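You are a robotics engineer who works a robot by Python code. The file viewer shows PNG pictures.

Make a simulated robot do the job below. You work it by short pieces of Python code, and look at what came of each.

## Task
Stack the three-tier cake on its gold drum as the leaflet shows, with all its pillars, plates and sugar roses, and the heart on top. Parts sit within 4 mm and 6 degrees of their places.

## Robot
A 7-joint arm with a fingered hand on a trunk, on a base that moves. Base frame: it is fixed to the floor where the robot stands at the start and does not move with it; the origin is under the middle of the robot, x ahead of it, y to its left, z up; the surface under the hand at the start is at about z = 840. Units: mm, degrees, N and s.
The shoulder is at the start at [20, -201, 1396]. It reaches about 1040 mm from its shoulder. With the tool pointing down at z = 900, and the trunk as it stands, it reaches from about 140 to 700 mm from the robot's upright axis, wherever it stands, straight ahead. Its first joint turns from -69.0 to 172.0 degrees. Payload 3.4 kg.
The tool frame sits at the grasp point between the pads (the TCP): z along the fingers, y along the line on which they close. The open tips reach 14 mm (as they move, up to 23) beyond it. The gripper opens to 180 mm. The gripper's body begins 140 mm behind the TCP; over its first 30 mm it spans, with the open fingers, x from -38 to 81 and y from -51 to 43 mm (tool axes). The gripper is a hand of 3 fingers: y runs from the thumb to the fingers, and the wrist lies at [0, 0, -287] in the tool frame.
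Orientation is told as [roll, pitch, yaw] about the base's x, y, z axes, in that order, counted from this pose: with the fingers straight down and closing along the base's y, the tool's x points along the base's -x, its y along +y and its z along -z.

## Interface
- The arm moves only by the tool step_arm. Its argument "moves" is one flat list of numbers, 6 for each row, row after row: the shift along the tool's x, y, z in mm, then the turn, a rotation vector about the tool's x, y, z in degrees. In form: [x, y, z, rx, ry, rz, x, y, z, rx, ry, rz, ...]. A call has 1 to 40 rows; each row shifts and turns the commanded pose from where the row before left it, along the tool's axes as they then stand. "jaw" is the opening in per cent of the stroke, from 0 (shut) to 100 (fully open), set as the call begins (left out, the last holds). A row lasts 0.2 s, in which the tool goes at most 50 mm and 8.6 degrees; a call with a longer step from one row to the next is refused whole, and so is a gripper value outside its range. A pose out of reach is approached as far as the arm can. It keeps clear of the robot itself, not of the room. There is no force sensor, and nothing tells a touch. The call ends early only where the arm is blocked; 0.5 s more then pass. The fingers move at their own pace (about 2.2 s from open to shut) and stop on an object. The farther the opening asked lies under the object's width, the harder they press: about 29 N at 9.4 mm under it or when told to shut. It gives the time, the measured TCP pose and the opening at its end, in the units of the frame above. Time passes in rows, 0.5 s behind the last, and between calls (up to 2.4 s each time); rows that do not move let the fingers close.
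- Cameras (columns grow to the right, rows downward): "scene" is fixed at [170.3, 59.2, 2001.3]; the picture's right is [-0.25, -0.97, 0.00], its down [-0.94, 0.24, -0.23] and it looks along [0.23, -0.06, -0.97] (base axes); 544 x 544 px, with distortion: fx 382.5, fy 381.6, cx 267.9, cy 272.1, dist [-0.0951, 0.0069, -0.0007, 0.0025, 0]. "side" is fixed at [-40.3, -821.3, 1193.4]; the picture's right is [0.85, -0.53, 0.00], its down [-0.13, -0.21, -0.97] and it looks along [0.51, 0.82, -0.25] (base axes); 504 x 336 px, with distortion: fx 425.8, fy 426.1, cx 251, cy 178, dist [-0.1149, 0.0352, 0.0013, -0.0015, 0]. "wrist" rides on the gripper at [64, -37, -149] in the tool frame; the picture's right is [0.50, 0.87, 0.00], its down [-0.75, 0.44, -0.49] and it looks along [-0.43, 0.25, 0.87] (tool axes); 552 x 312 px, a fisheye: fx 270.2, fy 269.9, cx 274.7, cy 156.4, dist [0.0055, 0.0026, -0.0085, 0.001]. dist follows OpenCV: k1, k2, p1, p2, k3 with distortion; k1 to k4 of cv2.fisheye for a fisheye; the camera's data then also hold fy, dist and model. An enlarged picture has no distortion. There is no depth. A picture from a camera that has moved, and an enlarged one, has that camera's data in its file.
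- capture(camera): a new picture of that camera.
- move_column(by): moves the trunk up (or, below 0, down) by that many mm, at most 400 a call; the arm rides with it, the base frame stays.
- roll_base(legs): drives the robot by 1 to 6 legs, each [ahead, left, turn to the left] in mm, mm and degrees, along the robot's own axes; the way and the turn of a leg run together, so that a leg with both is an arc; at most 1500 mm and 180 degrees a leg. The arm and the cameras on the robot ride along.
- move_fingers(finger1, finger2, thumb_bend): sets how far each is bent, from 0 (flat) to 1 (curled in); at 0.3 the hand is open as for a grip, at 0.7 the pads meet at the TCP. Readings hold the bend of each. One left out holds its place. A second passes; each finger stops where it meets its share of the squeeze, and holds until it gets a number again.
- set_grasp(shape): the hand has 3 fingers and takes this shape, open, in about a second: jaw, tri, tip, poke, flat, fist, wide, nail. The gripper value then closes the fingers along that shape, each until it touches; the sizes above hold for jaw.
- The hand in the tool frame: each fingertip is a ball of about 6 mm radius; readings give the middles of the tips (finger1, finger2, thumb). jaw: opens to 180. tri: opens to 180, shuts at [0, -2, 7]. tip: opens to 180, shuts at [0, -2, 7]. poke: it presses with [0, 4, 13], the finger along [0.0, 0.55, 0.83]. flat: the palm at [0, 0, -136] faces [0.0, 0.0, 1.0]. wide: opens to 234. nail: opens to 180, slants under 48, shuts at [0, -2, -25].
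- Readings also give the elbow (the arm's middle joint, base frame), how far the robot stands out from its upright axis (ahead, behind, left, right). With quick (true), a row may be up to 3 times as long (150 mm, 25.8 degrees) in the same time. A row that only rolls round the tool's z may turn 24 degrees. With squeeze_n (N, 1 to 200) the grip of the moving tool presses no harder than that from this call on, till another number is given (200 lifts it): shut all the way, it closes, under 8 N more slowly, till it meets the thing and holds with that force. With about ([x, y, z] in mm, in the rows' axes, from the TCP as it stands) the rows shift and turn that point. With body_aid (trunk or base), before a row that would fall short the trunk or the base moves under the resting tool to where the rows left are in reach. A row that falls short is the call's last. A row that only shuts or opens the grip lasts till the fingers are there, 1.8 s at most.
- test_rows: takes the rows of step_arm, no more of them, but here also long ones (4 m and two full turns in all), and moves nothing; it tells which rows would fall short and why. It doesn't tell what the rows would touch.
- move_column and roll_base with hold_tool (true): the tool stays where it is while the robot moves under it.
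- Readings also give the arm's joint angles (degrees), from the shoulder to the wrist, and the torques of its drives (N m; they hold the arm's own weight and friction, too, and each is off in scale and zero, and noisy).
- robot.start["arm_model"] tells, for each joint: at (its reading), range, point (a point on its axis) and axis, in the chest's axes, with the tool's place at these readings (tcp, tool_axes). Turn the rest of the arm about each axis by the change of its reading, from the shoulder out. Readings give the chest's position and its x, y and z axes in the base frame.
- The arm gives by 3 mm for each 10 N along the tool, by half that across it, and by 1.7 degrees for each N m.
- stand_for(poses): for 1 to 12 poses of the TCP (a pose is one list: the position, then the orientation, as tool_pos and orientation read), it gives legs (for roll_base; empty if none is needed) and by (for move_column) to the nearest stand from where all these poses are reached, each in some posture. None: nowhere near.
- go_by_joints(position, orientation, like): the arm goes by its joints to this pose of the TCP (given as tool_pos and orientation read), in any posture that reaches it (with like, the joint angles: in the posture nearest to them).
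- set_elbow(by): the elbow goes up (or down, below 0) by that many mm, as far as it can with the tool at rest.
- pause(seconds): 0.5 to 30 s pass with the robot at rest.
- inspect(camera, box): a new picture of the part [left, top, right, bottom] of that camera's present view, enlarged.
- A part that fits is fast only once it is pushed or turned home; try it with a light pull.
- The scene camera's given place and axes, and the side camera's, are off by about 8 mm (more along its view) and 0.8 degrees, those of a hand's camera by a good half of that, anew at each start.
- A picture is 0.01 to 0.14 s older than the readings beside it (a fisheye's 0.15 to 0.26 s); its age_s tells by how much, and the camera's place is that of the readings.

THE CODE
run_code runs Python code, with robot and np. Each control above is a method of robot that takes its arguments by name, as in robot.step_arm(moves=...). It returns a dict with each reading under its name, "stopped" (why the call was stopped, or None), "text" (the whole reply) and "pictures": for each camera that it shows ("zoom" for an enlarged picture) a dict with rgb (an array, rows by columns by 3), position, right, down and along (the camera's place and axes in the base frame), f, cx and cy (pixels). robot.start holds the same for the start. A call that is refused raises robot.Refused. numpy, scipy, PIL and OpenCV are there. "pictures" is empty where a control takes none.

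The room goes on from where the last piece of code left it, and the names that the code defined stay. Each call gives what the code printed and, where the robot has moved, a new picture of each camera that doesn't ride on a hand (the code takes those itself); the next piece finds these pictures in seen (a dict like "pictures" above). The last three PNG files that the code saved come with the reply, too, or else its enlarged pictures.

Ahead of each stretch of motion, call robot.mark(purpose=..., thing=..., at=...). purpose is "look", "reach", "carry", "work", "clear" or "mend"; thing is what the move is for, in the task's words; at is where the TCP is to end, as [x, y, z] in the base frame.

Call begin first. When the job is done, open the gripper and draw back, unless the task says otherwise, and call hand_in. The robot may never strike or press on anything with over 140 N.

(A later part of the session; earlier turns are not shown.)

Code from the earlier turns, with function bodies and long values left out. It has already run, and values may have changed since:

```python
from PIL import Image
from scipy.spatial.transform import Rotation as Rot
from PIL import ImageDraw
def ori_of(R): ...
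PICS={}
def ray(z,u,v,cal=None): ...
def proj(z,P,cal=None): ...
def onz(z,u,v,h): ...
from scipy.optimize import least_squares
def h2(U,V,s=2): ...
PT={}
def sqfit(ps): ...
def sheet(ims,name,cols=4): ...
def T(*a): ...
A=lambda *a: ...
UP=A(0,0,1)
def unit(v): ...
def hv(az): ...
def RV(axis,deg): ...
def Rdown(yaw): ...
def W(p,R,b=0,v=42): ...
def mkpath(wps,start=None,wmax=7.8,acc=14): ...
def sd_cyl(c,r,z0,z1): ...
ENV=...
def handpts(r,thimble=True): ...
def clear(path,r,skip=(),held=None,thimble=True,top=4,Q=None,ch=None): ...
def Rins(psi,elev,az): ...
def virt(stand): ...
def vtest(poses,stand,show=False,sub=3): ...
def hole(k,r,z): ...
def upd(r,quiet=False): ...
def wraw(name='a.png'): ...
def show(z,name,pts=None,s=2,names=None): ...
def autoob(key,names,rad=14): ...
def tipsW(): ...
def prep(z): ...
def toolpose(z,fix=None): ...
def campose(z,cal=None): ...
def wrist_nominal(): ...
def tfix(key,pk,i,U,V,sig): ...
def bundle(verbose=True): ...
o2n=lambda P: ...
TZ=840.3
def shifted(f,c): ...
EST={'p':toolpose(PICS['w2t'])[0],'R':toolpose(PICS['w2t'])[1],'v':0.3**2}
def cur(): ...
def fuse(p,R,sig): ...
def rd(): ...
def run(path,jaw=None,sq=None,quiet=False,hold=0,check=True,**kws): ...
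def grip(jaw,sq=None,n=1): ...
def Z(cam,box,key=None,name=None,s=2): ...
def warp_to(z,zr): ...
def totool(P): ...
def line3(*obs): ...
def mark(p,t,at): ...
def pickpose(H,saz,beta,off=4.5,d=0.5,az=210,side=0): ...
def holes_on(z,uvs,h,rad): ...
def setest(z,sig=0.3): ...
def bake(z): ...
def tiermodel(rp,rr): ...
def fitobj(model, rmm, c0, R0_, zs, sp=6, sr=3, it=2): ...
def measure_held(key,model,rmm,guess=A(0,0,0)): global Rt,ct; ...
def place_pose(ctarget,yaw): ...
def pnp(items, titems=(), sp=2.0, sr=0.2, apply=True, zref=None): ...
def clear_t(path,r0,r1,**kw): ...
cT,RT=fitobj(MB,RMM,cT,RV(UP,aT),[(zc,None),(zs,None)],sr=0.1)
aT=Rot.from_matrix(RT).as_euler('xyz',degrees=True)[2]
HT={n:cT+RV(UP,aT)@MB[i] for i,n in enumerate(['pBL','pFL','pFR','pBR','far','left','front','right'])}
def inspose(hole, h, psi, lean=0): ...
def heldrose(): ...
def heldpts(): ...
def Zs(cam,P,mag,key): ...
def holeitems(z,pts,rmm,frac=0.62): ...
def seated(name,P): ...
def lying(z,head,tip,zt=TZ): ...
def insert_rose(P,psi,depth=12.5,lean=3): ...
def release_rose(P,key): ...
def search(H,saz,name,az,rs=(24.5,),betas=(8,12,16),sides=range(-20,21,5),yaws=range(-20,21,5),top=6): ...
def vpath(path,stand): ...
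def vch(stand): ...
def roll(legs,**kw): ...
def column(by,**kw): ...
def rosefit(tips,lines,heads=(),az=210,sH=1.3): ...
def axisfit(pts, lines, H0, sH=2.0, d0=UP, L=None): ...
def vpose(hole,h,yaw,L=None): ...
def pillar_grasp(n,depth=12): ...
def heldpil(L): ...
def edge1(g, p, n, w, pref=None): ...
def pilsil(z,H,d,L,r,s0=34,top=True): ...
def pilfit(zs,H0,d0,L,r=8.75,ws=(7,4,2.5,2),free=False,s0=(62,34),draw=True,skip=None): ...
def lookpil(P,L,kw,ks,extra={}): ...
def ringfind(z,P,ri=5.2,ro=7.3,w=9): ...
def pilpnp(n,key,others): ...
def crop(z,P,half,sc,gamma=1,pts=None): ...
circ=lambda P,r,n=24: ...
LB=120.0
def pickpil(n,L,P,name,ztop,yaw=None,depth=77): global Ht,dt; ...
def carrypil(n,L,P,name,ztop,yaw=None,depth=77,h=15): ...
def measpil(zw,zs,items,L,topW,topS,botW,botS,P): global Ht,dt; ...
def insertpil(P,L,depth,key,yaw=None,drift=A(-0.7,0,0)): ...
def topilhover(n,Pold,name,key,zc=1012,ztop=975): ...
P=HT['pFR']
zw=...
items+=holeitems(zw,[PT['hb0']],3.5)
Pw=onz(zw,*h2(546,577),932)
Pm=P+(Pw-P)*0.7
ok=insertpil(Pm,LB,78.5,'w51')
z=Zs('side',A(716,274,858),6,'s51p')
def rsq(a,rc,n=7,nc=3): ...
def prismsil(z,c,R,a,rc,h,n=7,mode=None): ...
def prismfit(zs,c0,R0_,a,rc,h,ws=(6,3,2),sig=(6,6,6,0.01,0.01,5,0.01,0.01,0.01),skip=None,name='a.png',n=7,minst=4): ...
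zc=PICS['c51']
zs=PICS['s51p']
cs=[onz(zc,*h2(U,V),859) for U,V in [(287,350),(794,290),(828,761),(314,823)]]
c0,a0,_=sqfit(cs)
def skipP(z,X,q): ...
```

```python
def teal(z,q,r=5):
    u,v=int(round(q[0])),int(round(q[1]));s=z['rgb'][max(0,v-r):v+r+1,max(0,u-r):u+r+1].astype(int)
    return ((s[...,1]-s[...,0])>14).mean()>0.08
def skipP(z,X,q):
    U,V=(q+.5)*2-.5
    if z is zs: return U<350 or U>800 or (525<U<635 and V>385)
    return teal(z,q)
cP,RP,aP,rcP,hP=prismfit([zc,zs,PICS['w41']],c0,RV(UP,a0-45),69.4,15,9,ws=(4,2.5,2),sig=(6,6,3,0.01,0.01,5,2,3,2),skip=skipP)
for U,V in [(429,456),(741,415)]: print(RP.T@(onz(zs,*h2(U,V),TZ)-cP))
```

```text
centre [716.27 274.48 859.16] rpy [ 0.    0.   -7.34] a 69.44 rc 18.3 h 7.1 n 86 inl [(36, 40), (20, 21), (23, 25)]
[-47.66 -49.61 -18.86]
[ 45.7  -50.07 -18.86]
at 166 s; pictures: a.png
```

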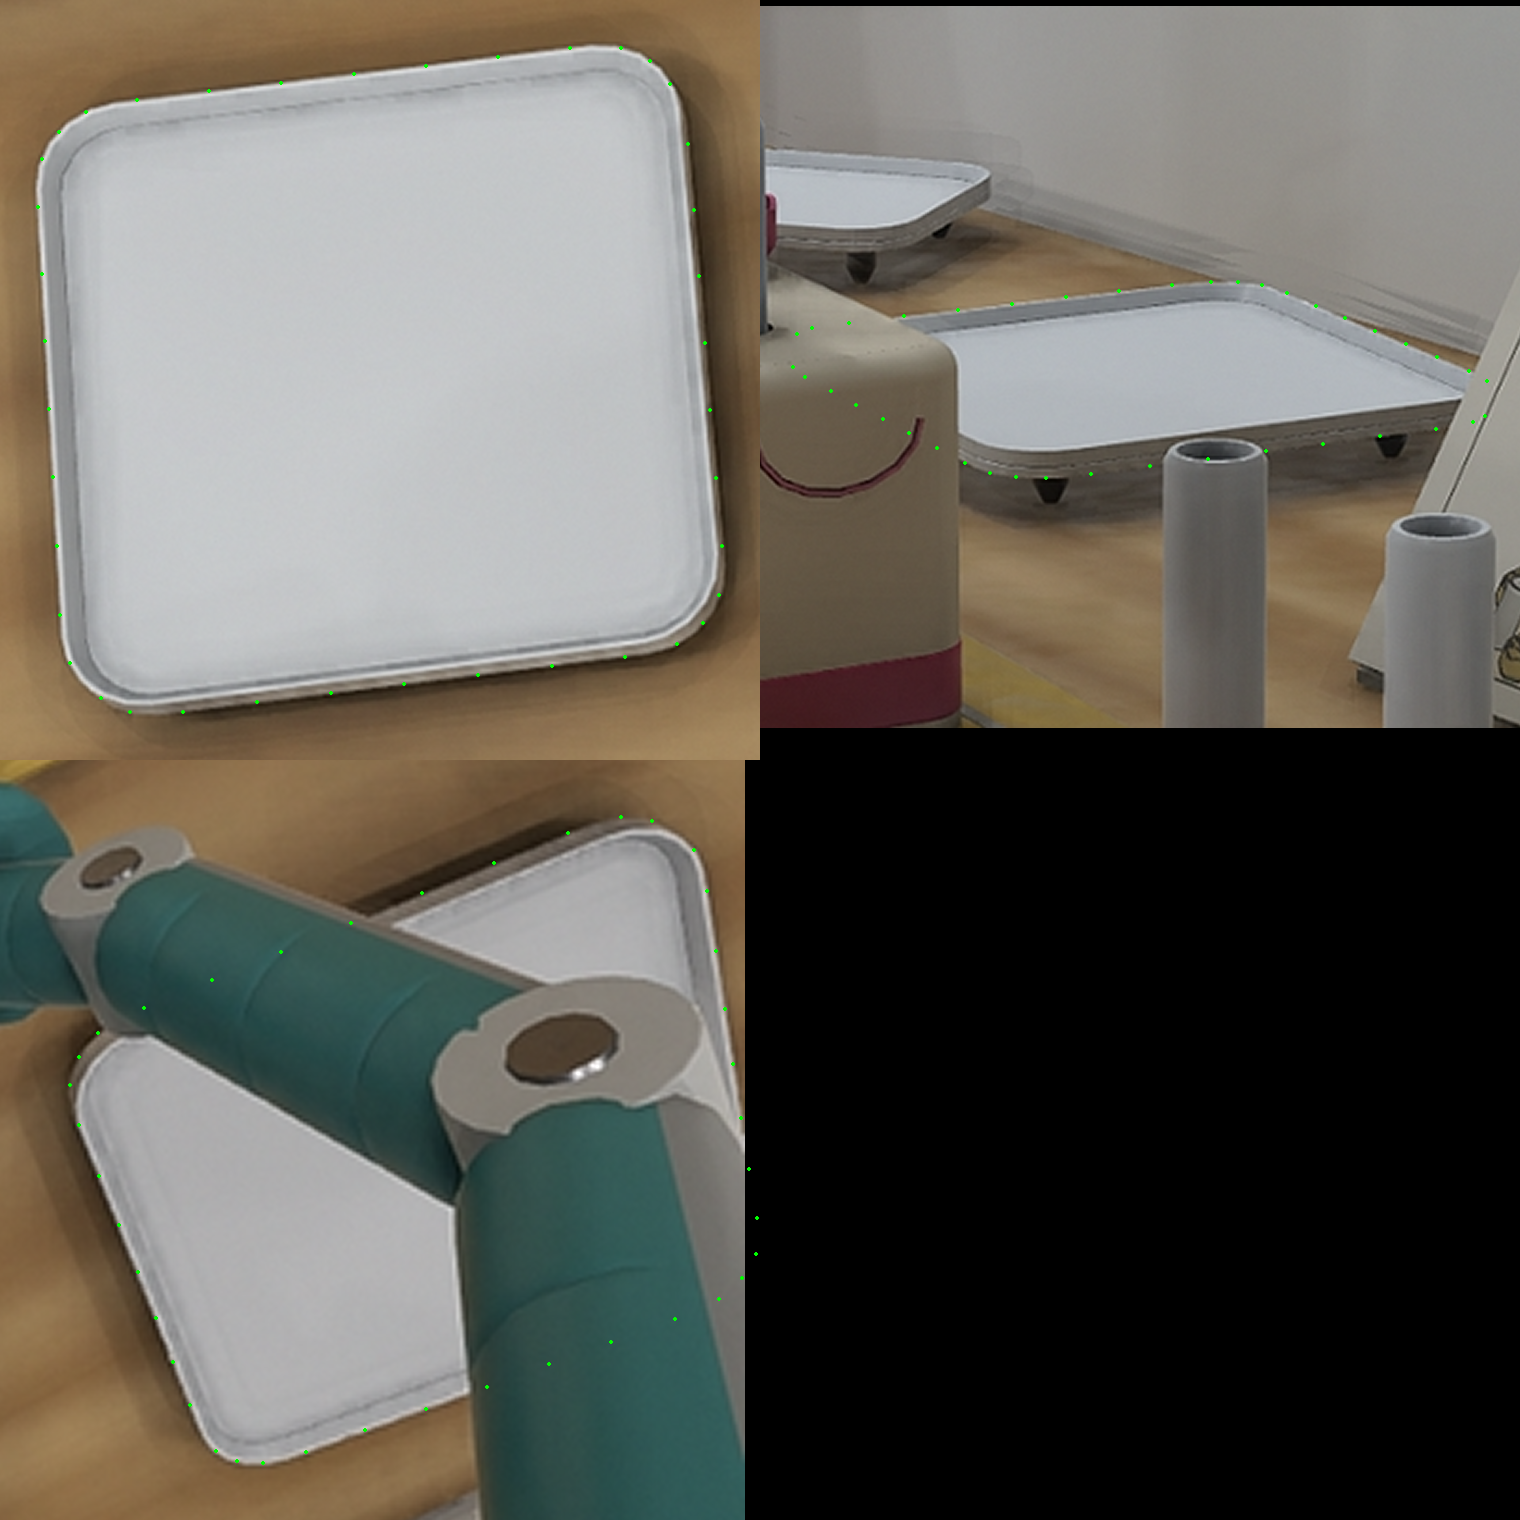

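```python
print('table back edge',onz(zc,*h2(0,318),TZ),onz(zc,*h2(1088,18),TZ))
X,Rr,N=handpts(86,False);print([(n,np.round(x).tolist(),r_) for x,r_,n in zip(X,Rr,N) if n.startswith('f2')])
def o_(p,R): return [float(x) for x in list(p)+list(ori_of(R))]
for yaw in (-52.3,-97.3,-142.3,37.7):
    ps=[(A(716,274,862),Rdown(yaw)),(A(716,274,1010),Rdown(yaw)),(A(455,153,985),Rdown(yaw)),(A(581,523,905),Rdown(yaw+30)),(A(581,523,1060),Rdown(yaw+30))]
    print(yaw,robot.stand_for(poses=[o_(*p) for p in ps])['text'])
for yaw in (-52,):
    print(robot.stand_for(poses=[o_(A(754,500,862),Rdown(yaw)),o_(A(455,153,1100),Rdown(yaw))])['text'])
```

```text
table back edge [833.89 414.58 840.3 ] [847.05  99.01 840.3 ]
[('f2_0', [-0.0, -86.0, 7.0], np.float64(6.3)), ('f2_0', [-0.0, -86.0, 2.0], np.float64(6.3)), ('f2_0', [-0.0, -86.0, -4.0], np.float64(6.3)), ('f2_0', [-0.0, -86.0, -9.0], np.float64(6.3)), ('f2_0', [-0.0, -87.0, -15.0], np.float64(6.3)), ('f2_0', [-0.0, -87.0, -20.0], np.float64(6.3)), ('f2_0', [-0.0, -87.0, -26.0], np.float64(6.3)), ('f2_0', [-0.0, -87.0, -31.0], np.float64(6.3)), ('f2_1', [-0.0, -87.0, -31.0], np.float64(7.5)), ('f2_1', [-0.0, -85.0, -38.0], np.float64(7.5)), ('f2_1', [-0.0, -83.0, -45.0], np.float64(7.5)), ('f2_1', [-0.0, -82.0, -52.0], np.float64(7.5)), ('f2_1', [-0.0, -80.0, -59.0], np.float64(7.5)), ('f2_1', [-0.0, -78.0, -66.0], np.float64(7.5)), ('f2_1', [-0.0, -76.0, -73.0], np.float64(7.5)), ('f2_1', [-0.0, -74.0, -80.0], np.float64(7.5)), ('f2_2', [-0.0, -74.0, -80.0], np.float64(9.0)), ('f2_2', [-0.0, -68.0, -88.0], np.float64(9.0)), ('f2_2', [-0.0, -63.0, -96.0], np.float64(9.0)), ('f2_2', [-0.0, -57.0, -104.0], np.float64(9.0)), ('f2_2', [-0.0, -51.0, -112.0], np.float64(9.0)), ('f2_2', [-0.0, -45.0, -120.0], np.float64(9.0)), ('f2_2',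 [-0.0, -39.0, -128.0], np.float64(9.0)), ('f2_2', [-0.0, -33.0, -136.0], np.float64(9.0))]
-52.3 legs: [[150.0, 225.0, 0.0], [0.0, 0.0, 15.0]]
by: 0.0
-97.3 legs: [[150.0, 225.0, 0.0], [0.0, 0.0, 15.0]]
by: 0.0
-142.3 legs: [[150.0, 225.0, 0.0], [0.0, 0.0, 15.0]]
by: 0.0
37.7 legs: [[150.0, 225.0, 0.0], [0.0, 0.0, 15.0]]
by: 0.0
legs: [[150.0, 225.0, 0.0], [0.0, 0.0, 15.0]]
by: 0.0
at 166 s; pictures: scene, side
```

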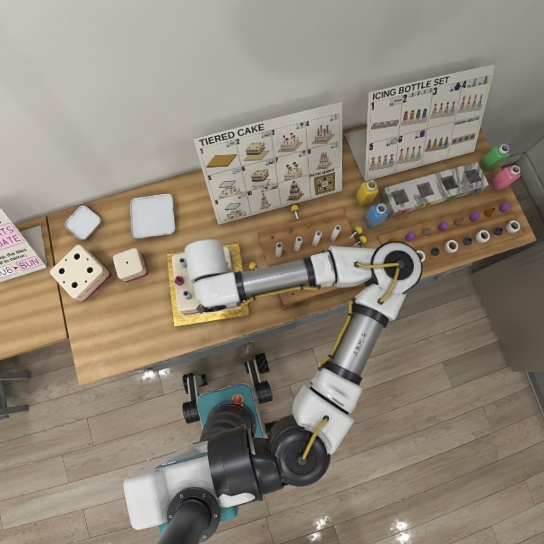

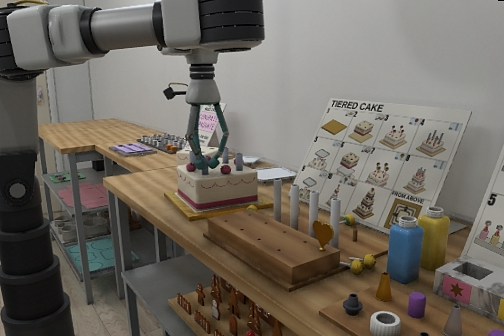

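```python
for st in [(-20,400,0,0),(-20,475,0,0),(-20,475,0,-60),(-20,475,10,0),(-20,440,15,0)]:
    for yaw in (-52.3,):
        print(st,yaw,vtest([(A(716,274,960),Rdown(yaw)),(A(716,274,861),Rdown(yaw))],st))
        print('    place',vtest([(A(716,274,1010),Rdown(yaw)),(A(455,153,1010),Rdown(yaw))],st))
        print('    mid',vtest([(A(581,523,1080),Rdown(yaw)),(A(581,523,900),Rdown(yaw))],st))
```

```text
(-20, 400, 0, 0) -52.3 ('every row is in reach', array([ 87.,  17., -97.,  57.,  91., -80.,   3.]), array([ 72.,  40.,  50.,   8.,  70.,  28., 115.]))
    place ('every row is in reach', array([106.,  62., -97., 127.,  98., -90.,  26.]), array([ 64.,  42.,  50.,   8.,  66.,  24., 115.]))
    mid ('every row is in reach', array([  93.,    3., -100.,   79.,   93.,  -80.,   37.]), array([ 64.,  26.,  47.,   8.,  61.,  22., 115.]))
(-20, 475, 0, 0) -52.3 ('every row is in reach', array([ 87.,  23., -97.,  58.,  91., -80.,  -3.]), array([ 72.,  46.,  50.,   8.,  70.,  28., 115.]))
    place ('every row is in reach', array([106.,  70., -97., 124.,  97., -92.,  16.]), array([ 64.,  48.,  50.,   8.,  67.,  23., 115.]))
    mid ('every row is in reach', array([  94.,   14., -101.,   88.,   92.,  -80.,   36.]), array([ 64.,  37.,  46.,   8.,  61.,  22., 115.]))
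(-20, 475, 0, -60) -52.3 ('every row is in reach', array([ 92.,  25., -97.,  61.,  93., -84.,  -2.]), array([ 70.,  48.,  50.,   8.,  67.,  23., 115.]))
    place ('every row is in reach', array([114.,  69., -97., 122., 104., -97.,  15.]), array([ 56.,  50.,  50.,   8.,  60.,  18., 115.]))
    mid ('every row is in reach', array([ 99.,  14., -99.,  89.,  97., -83.,  36.]), array([ 59.,  36.,  48.,   8.,  56.,  18., 115.]))
(-20, 475, 10, 0) -52.3 ('every row is in reach', array([ 88.,  40., -98.,  72.,  90., -79.,   4.]), array([ 72.,  63.,  49.,   8.,  70.,  28., 115.]))
    place ('every row is in reach', array([106.,  85., -96., 130.,  96., -96.,  17.]), array([ 64.,  62.,  50.,   8.,  68.,  19., 115.]))
    mid ('every row is in reach', array([  94.,   28., -101.,   97.,   90.,  -80.,   42.]), array([ 64.,  51.,  46.,   8.,  61.,  22., 115.]))
(-20, 440, 15, 0) -52.3 ('every row is in reach', array([ 88.,  45., -98.,  77.,  90., -78.,   9.]), array([ 72.,  68.,  49.,   8.,  71.,  28., 115.]))
    place ('every row is in reach', array([106.,  89., -95., 134.,  97., -96.,  23.]), array([ 64.,  58.,  51.,   8.,  67.,  19., 115.]))
    mid ('every row is in reach', array([  94.,   30., -101.,   98.,   90.,  -80.,   45.]), array([ 64.,  53.,  46.,   8.,  61.,  21., 115.]))
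at 166 s; pictures: scene, side
```

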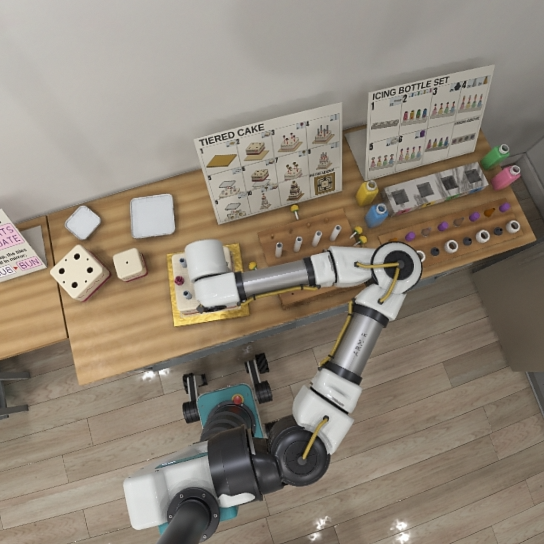

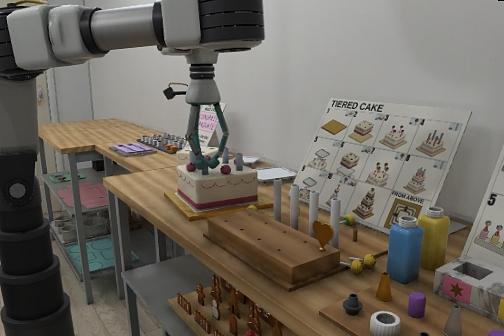

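```python
tp,tR=cur();ENV['pFR']=sd_cyl(HT['pFR'],8.8,932,975)
mark('clear','tall pillar',A(tp[0],tp[1],1015))
grip(36/2.34)
run(mkpath([W(A(tp[0],tp[1],1015),tR,0,30)]),check=False,quiet=True)
z=Zs('wrist',cT+A(-20,0,30),1.6,'w52');show(z,'c.png',{k:HT[k]+A(0,0,42.9) for k in ['pBL','pFL','pBR','pFR']})
yawP=Rot.from_matrix(RP).as_euler('xyz',degrees=True)[2]
GY=yawP-45;Rg=Rdown(GY);pg=cP+hv(GY-90)*10.8;pg[2]=854.5+7.3
mark('reach','big plate',pg)
roll([[0,175,0]])
tp,tR=cur();hov=pg+A(0,0,45)
pa=mkpath([W(A(hov[0]-60,hov[1],1005),Rg,70,42),W(hov+A(0,0,25),Rg,15,35),W(hov,Rg,0,20)])
print(len(pa),clear_t(pa,25,96,thimble=False))
```

```text
grip: t 167.3 open 35.3 tips [[21.5, 12.3, 7.9], [-20.7, 12.3, 7.8], [0.4, -24.0, 6.8]] pos [401.8, 108.7, 963.7] None
t 170.2 stopped None pos [403.0, 275.8, 1013.7] ori [-0.4, 0.1, -62.1] open 35.3 q [102.  49. -90. 135. 100. -91.  58.] elb [ 279.  -63. 1293.]
base [-24.4, 409.9, -0.4]
13 [(22.1, 'pBL', 'f2_0', 6), (33.6, 'pFL', 'f2_0', 3), (34.4, 'plate1', 'f2_0', 12), (40.5, 'wall', 'f1_0', 11), (43.0, 'rL', 'f2_0', 5)]
at 170 s; pictures: scene, side, c.png
```

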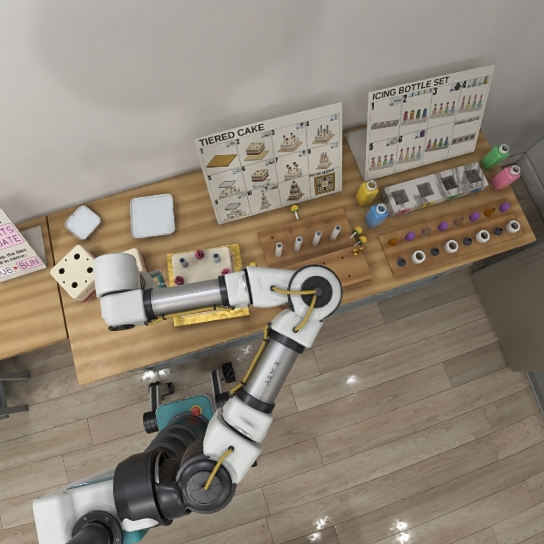

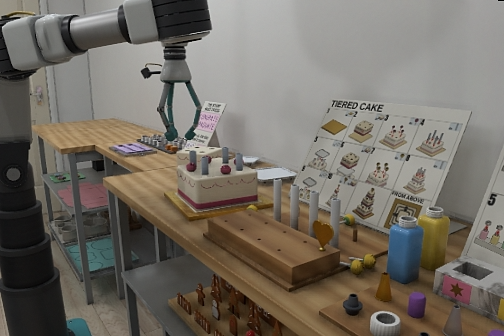

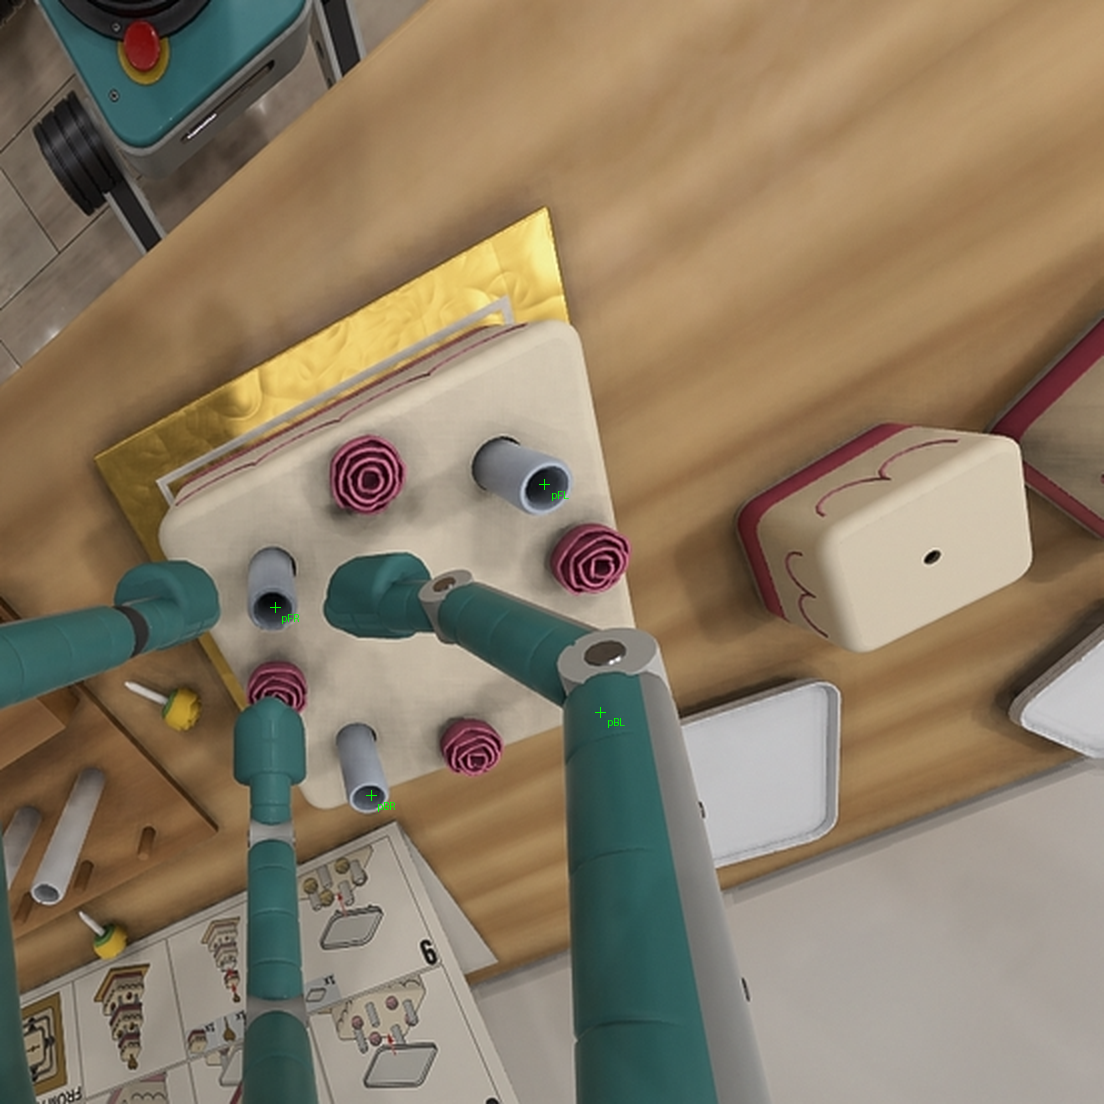

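```python
run(pa,jaw=180/2.34)
zw=Zs('wrist',cP,1.25,'w53')
X,N,low=prismsil(zw,cP,RP,aP,rcP,hP,n=3)
show(zw,'a.png',{**{str(i):x for i,x in enumerate(X)},**tipsW(),'Sh':PT['Sh']})
zc=Zs('scene',cT+A(0,0,30),6,'c53');show(zc,'b.png',{k:HT[k]+A(0,0,42.9) for k in ['pBL','pFL','pBR','pFR']})
zs=Zs('side',cP+A(-20,0,20),5,'s53');show(zs,'c.png',tipsW())
```

```text
t 173.7 stopped None pos [707.8, 272.2, 906.7] ori [-0.5, -0.1, -52.6] open 180.0 q [ 90.  20. -93.  63.  89. -86.   6.] elb [ 381.  106. 1226.]
  read-plan [ 0.08  4.32 -0.1 ] rot [-0.38  0.34 -0.26] tips [[82.4, 48.3, 7.2], [-82.7, 48.4, 7.5], [0.1, -97.0, 8.4]]
at 174 s; pictures: scene, side, a.png, b.png, c.png
```

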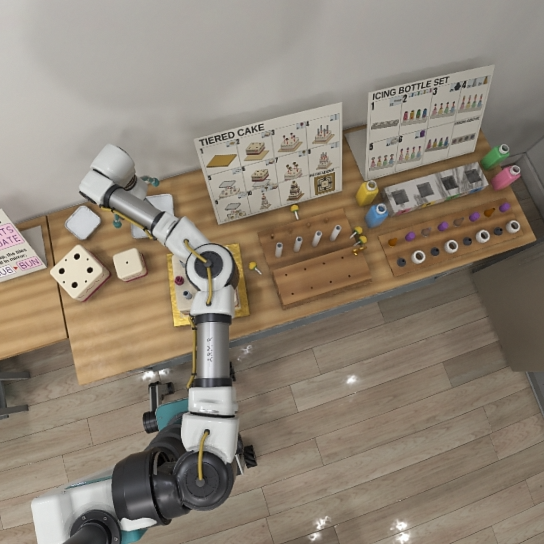

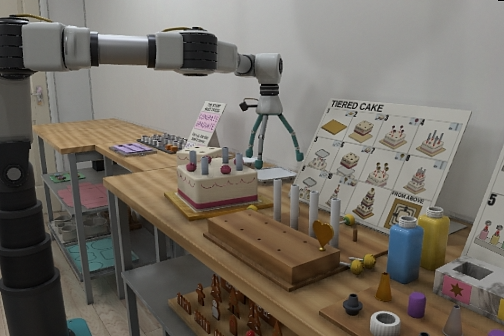

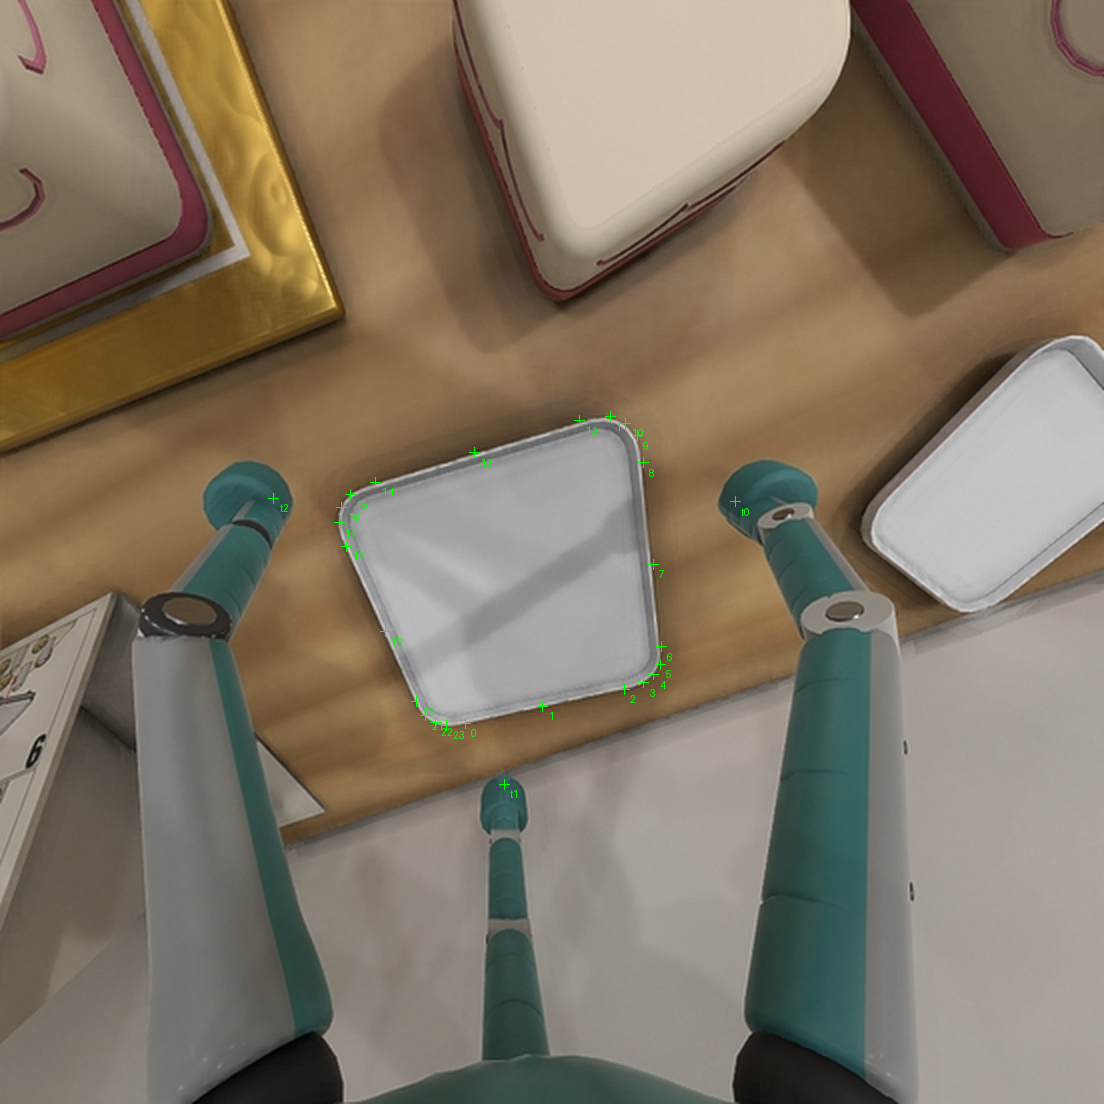

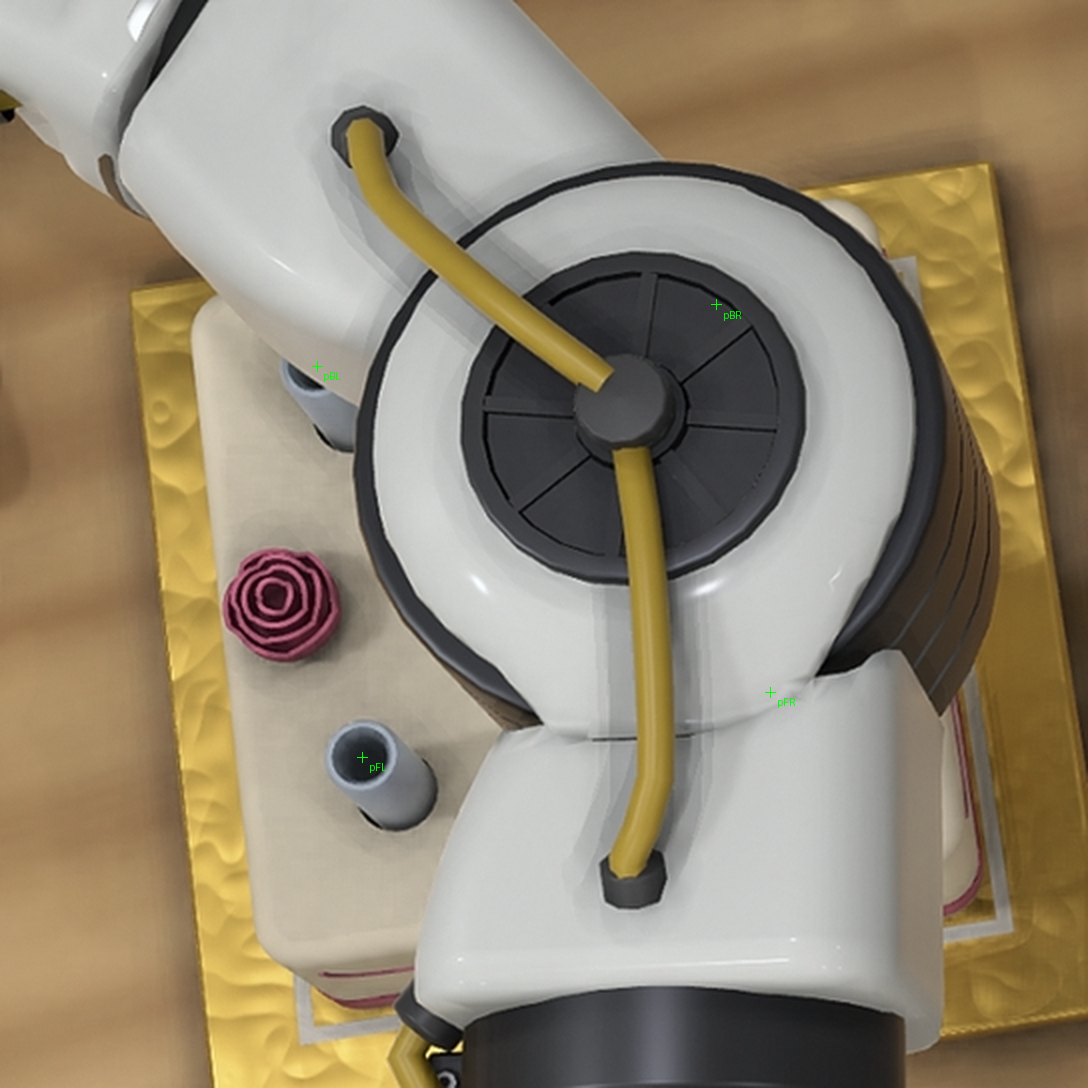

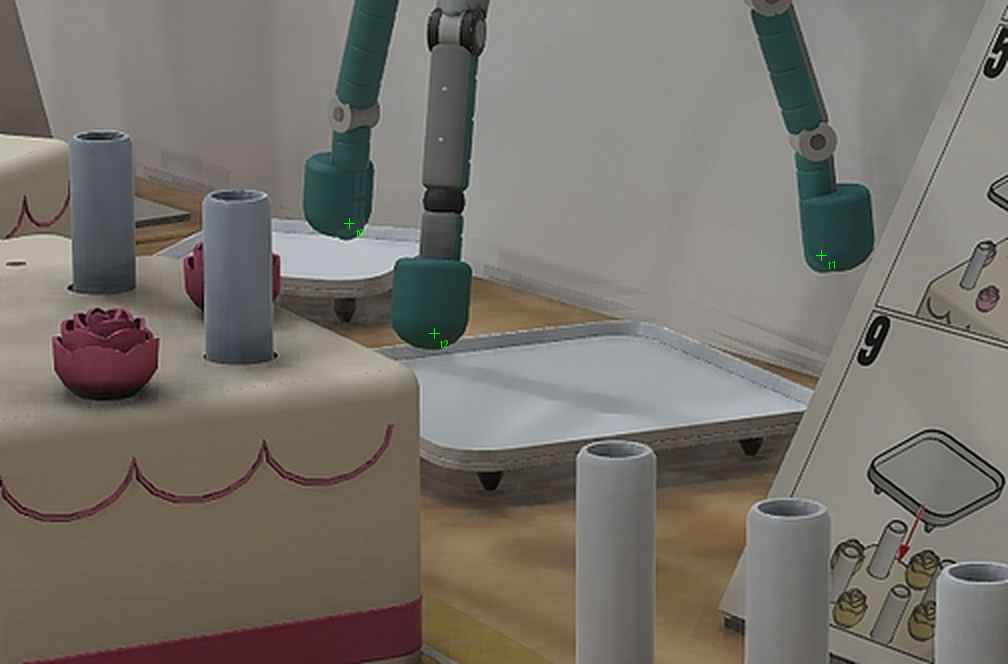

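```python
zw2=Zs('wrist',cP,2.6,'w53b')
sk=lambda z,X,q:teal(z,q,3)
c2,R2,*_=prismfit([zw2],cP,RP,aP,rcP,hP,ws=(7,3,2),sig=(6,6,6,0.3,0.3,2,0.01,0.01,0.01),skip=sk)
print('diff',c2-cP,'cur',cur()[0],ori_of(cur()[1]))
zs=PICS['s53']
for n,(U,V) in {'t0':(345,239),'t2':(434,349),'t1':(822,273)}.items():
    Pq=tipsW()[n];o,dd=ray(zs,*h2(U,V));t=((Pq-o)[:2]@dd[:2])/(dd[:2]@dd[:2]);print(n,Pq,o+t*dd)
zc=Zs('scene',A(754,500,858),6,'c53b');zw3=Zs('wrist',A(754,500,858),3,'w53c');zs3=Zs('side',A(754,500,858),6,'s53b')
```

```text
centre [716.72 273.63 858.4 ] rpy [-0.01  0.06 -7.29] a 69.44 rc 18.3 h 7.1 n 40 inl [(40, 40)]
diff [ 0.44 -0.85 -0.76] cur [707.54 272.67 905.95] [ -0.44  -0.09 -52.56]
t0 [695.76 367.42 898.26] [694.36 368.27 892.8 ]
t2 [630.43 213.73 898.29] [630.31 213.81 893.54]
t1 [796.21 236.39 898.2 ] [796.4  236.24 892.22]
at 174 s; pictures: a.png
```

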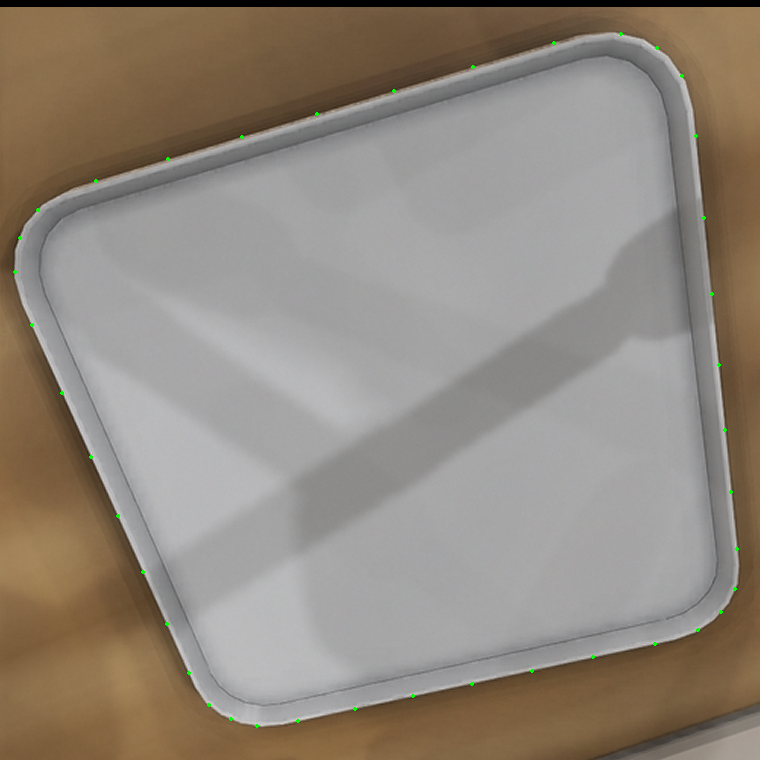

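```python
EST['p']=EST['p']-(c2-cP);EST['v']=0.3**2
pg[2]=854.3+7.5
run(mkpath([W(pg+A(0,0,20),Rg,6,14),W(pg,Rg,0,10)]),check=False)
grip(130/2.34,15,n=4)
zw=Zs('wrist',cP,1.6,'w54');X,N,low=prismsil(zw,cP,RP,aP,rcP,hP,n=3)
show(zw,'a.png',{**{str(i):x for i,x in enumerate(X)},**tipsW()})
zs=Zs('side',cP+A(-20,0,20),5,'s54');show(zs,'c.png',tipsW())
```

```text
t 175.2 stopped None pos [707.7, 267.0, 861.1] ori [0.2, -0.1, -52.1] open 180.0 q [ 87.  20. -95.  63.  88. -81.   5.] elb [ 377.  102. 1205.]
  read-plan [-0.02 -0.88 -0.7 ] rot [ 0.04 -0.22  0.24] tips [[82.4, 48.3, 7.2], [-82.7, 48.4, 7.5], [0.1, -97.0, 8.4]]
grip: t 176.9 open 157.3 tips [[71.9, 43.3, 7.9], [-68.8, 40.7, 9.4], [-0.1, -83.9, 8.6]] pos [708.2, 267.4, 862.9] None
at 177 s; pictures: scene, side, a.png, c.png
```

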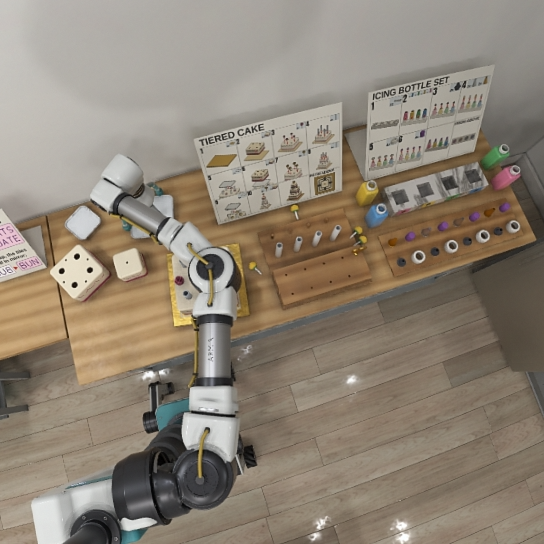

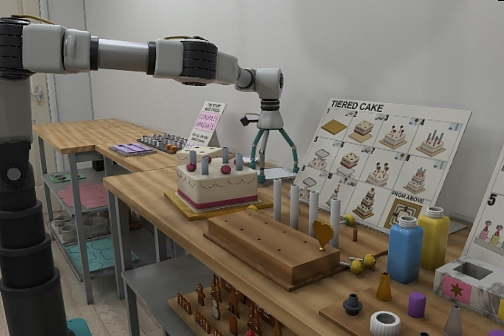

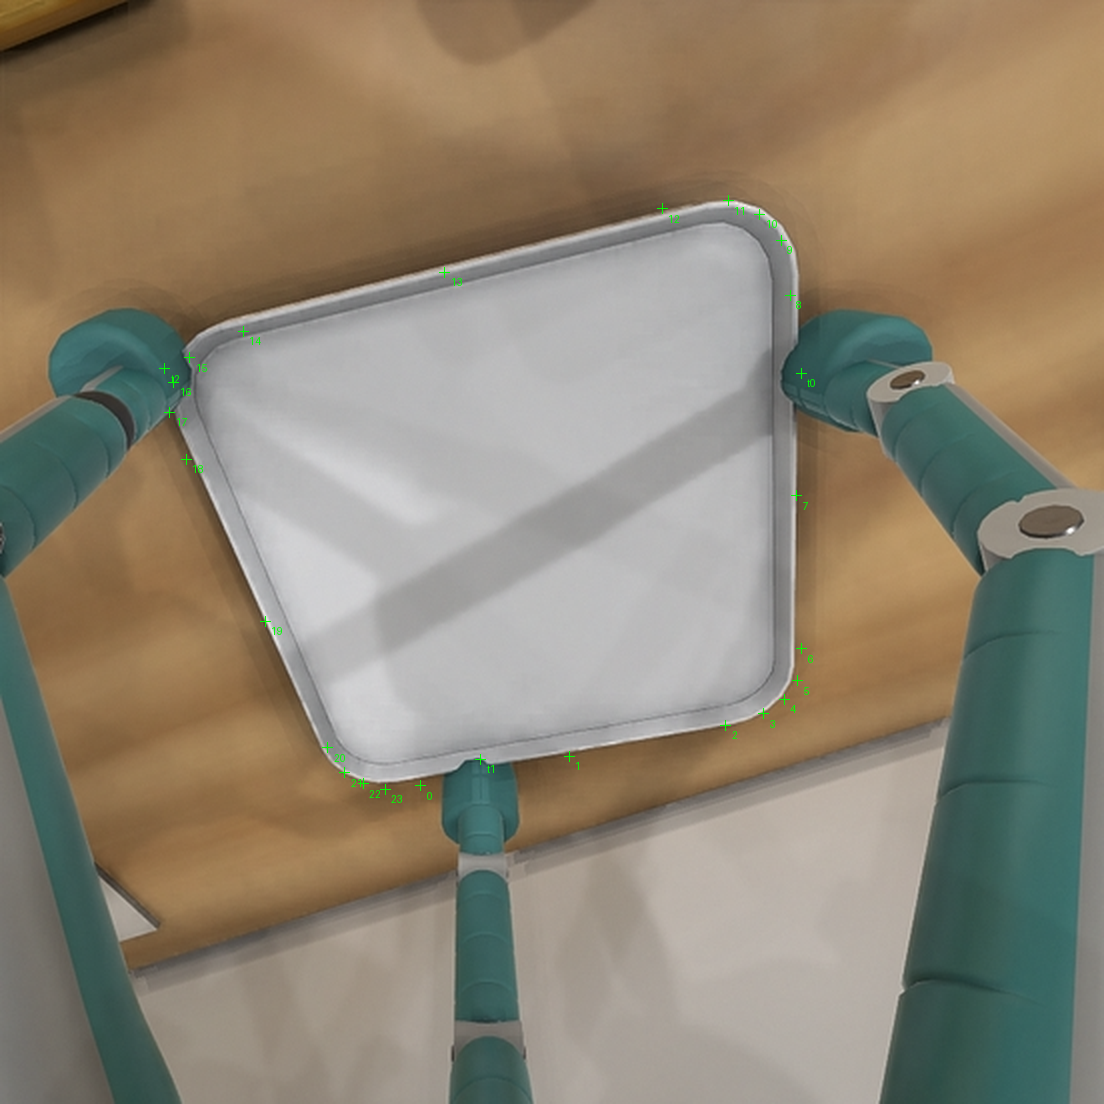

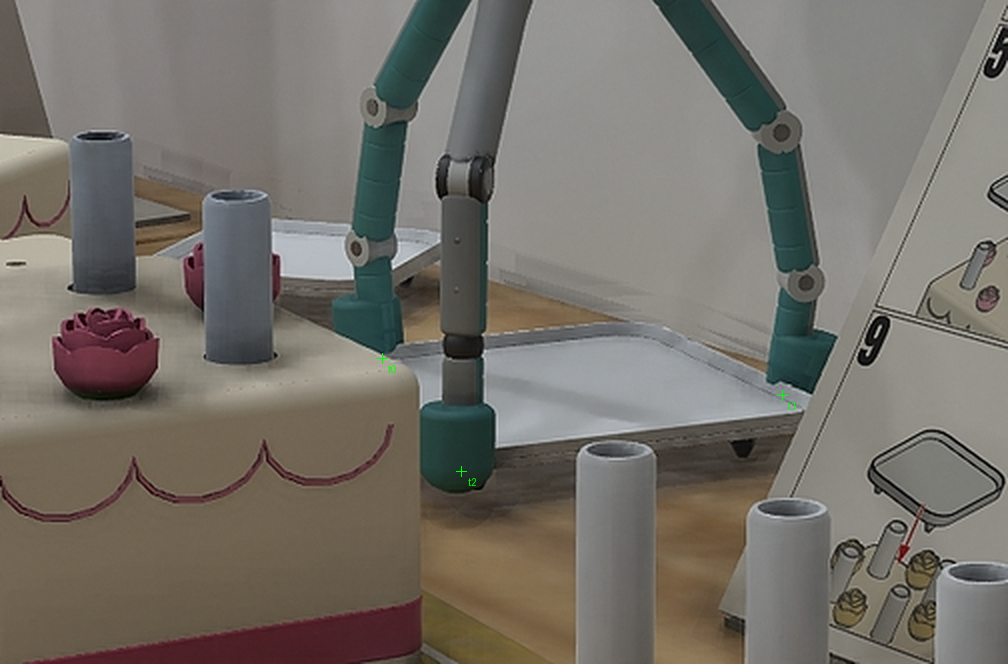

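```python
tp,tR=cur()
c2,R2,*_=prismfit([zw],cP,RV(UP,-1.5)@RP,aP,rcP,hP,ws=(7,3,2),sig=(6,6,3,1,1,3,0.01,0.01,0.01),skip=sk,name=None)
ct,Rt=tR.T@(c2-tp),tR.T@R2;print('in hand',ct)
def heldplate(a,rc,h,rp):
    X,_=rsq(a-4,rc,5,1);out=[(ct+Rt@(x-A(0,0,h/2)),4.2) for x in X]
    return out+[(ct+Rt@(hv(45+90*i)*rp-A(0,0,15)),4.2) for i in range(4)]
def measplate(key,a,rc,h,name=None,mag=1.6):
    global ct,Rt
    tp,tR=cur();z=Zs('wrist',tp+tR@ct,mag,key);tp,tR=cur()
    c,R,*_=prismfit([z],tp+tR@ct,tR@Rt,a,rc,h,ws=(6,3,2),sig=(4,4,4,2,2,3,0.01,0.01,0.01),skip=sk,name=name)
    old=ct;oR=Rt;ct,Rt=tR.T@(c-tp),tR.T@R;dr=np.degrees(Rot.from_matrix(Rt@oR.T).as_rotvec());print('in hand',ct,'change',ct-old,dr);return z,np.linalg.norm(ct-old),np.linalg.norm(dr)
ZP=974.9+hP
ctg=A(cT[0],cT[1],ZP)
mark('carry','big plate',place_pose(ctg,aT)[0])
run(mkpath([W(tp+A(0,0,20),tR,0,10)]),check=False,quiet=True)
z,dc,dr=measplate('w55',aP,rcP,hP,'a.png')
if dc<2 and dr<2:
    ENV.pop('plate1',None);tp,tR=cur();p1,R1=place_pose(ctg+A(0,0,24),aT)
    pa=mkpath([W(A(tp[0]-12,tp[1]-5,1035),tR,80,36),W(A(p1[0],p1[1],1035),R1,22,36),W(p1,R1,0,14)])
    cl=clear(pa,83,held=heldplate(aP,rcP,hP,66.5),thimble=False,top=5);print(len(pa),cl)
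    if cl[0][0]>7:
        run(pa,hold=1)
        z,dc,dr=measplate('w56',aP,rcP,hP,None)
        zw=Zs('wrist',ctg,1.15,'w56b');show(zw,'a.png',{k:PT[k] for k in ['dFR','dFL','oFL','oFR','oBL','oBR','Sh','W0']})
        tp,tR=cur();pegs={str(i):tp+tR@(ct+Rt@(hv(45+90*i)*66.5-A(0,0,18.9))) for i in range(4)}
        zs=Zs('side',ctg,6,'s56');show(zs,'b.png',pegs)
```

```text
centre [714.97 274.57 858.79] rpy [-0.16  0.23 -9.57] a 69.44 rc 18.3 h 7.1 n 35 inl [(35, 35)]
in hand [1.2  9.95 2.83]
centre [713.86 275.05 878.47] rpy [ 0.    0.39 -8.78] a 69.44 rc 18.3 h 7.1 n 35 inl [(35, 35)]
in hand [2.13 9.29 3.17] change [ 0.93 -0.66  0.34] [ 0.01  0.18 -0.69]
15 [(11.8, 'pBL', 'held', 14), (11.8, 'pBR', 'held', 14), (11.8, 'pFL', 'held', 14), (11.8, 'pFR', 'held', 14), (18.6, 'table', 'held', 0)]
t 181.9 stopped None pos [447.9, 144.5, 1008.7] ori [0.6, -0.4, -49.2] open 158.5 q [100.  64. -90. 129.  96. -93.  24.] elb [ 199. -127. 1270.]
  read-plan [-1.71 -0.63 -0.37] rot [ 0.05 -0.19 -0.12] tips [[73.6, 41.0, 8.4], [-69.4, 39.4, 8.9], [-0.2, -85.3, 7.7]]
centre [ 454.66  152.07 1005.34] rpy [-0.09 -0.09 -6.3 ] a 69.44 rc 18.3 h 7.1 n 35 inl [(33, 35)]
in hand [1.26 9.14 3.34] change [-0.88 -0.15  0.16] [ 0.11 -0.05  0.46]
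at 182 s; pictures: scene, side, a.png, b.png
```

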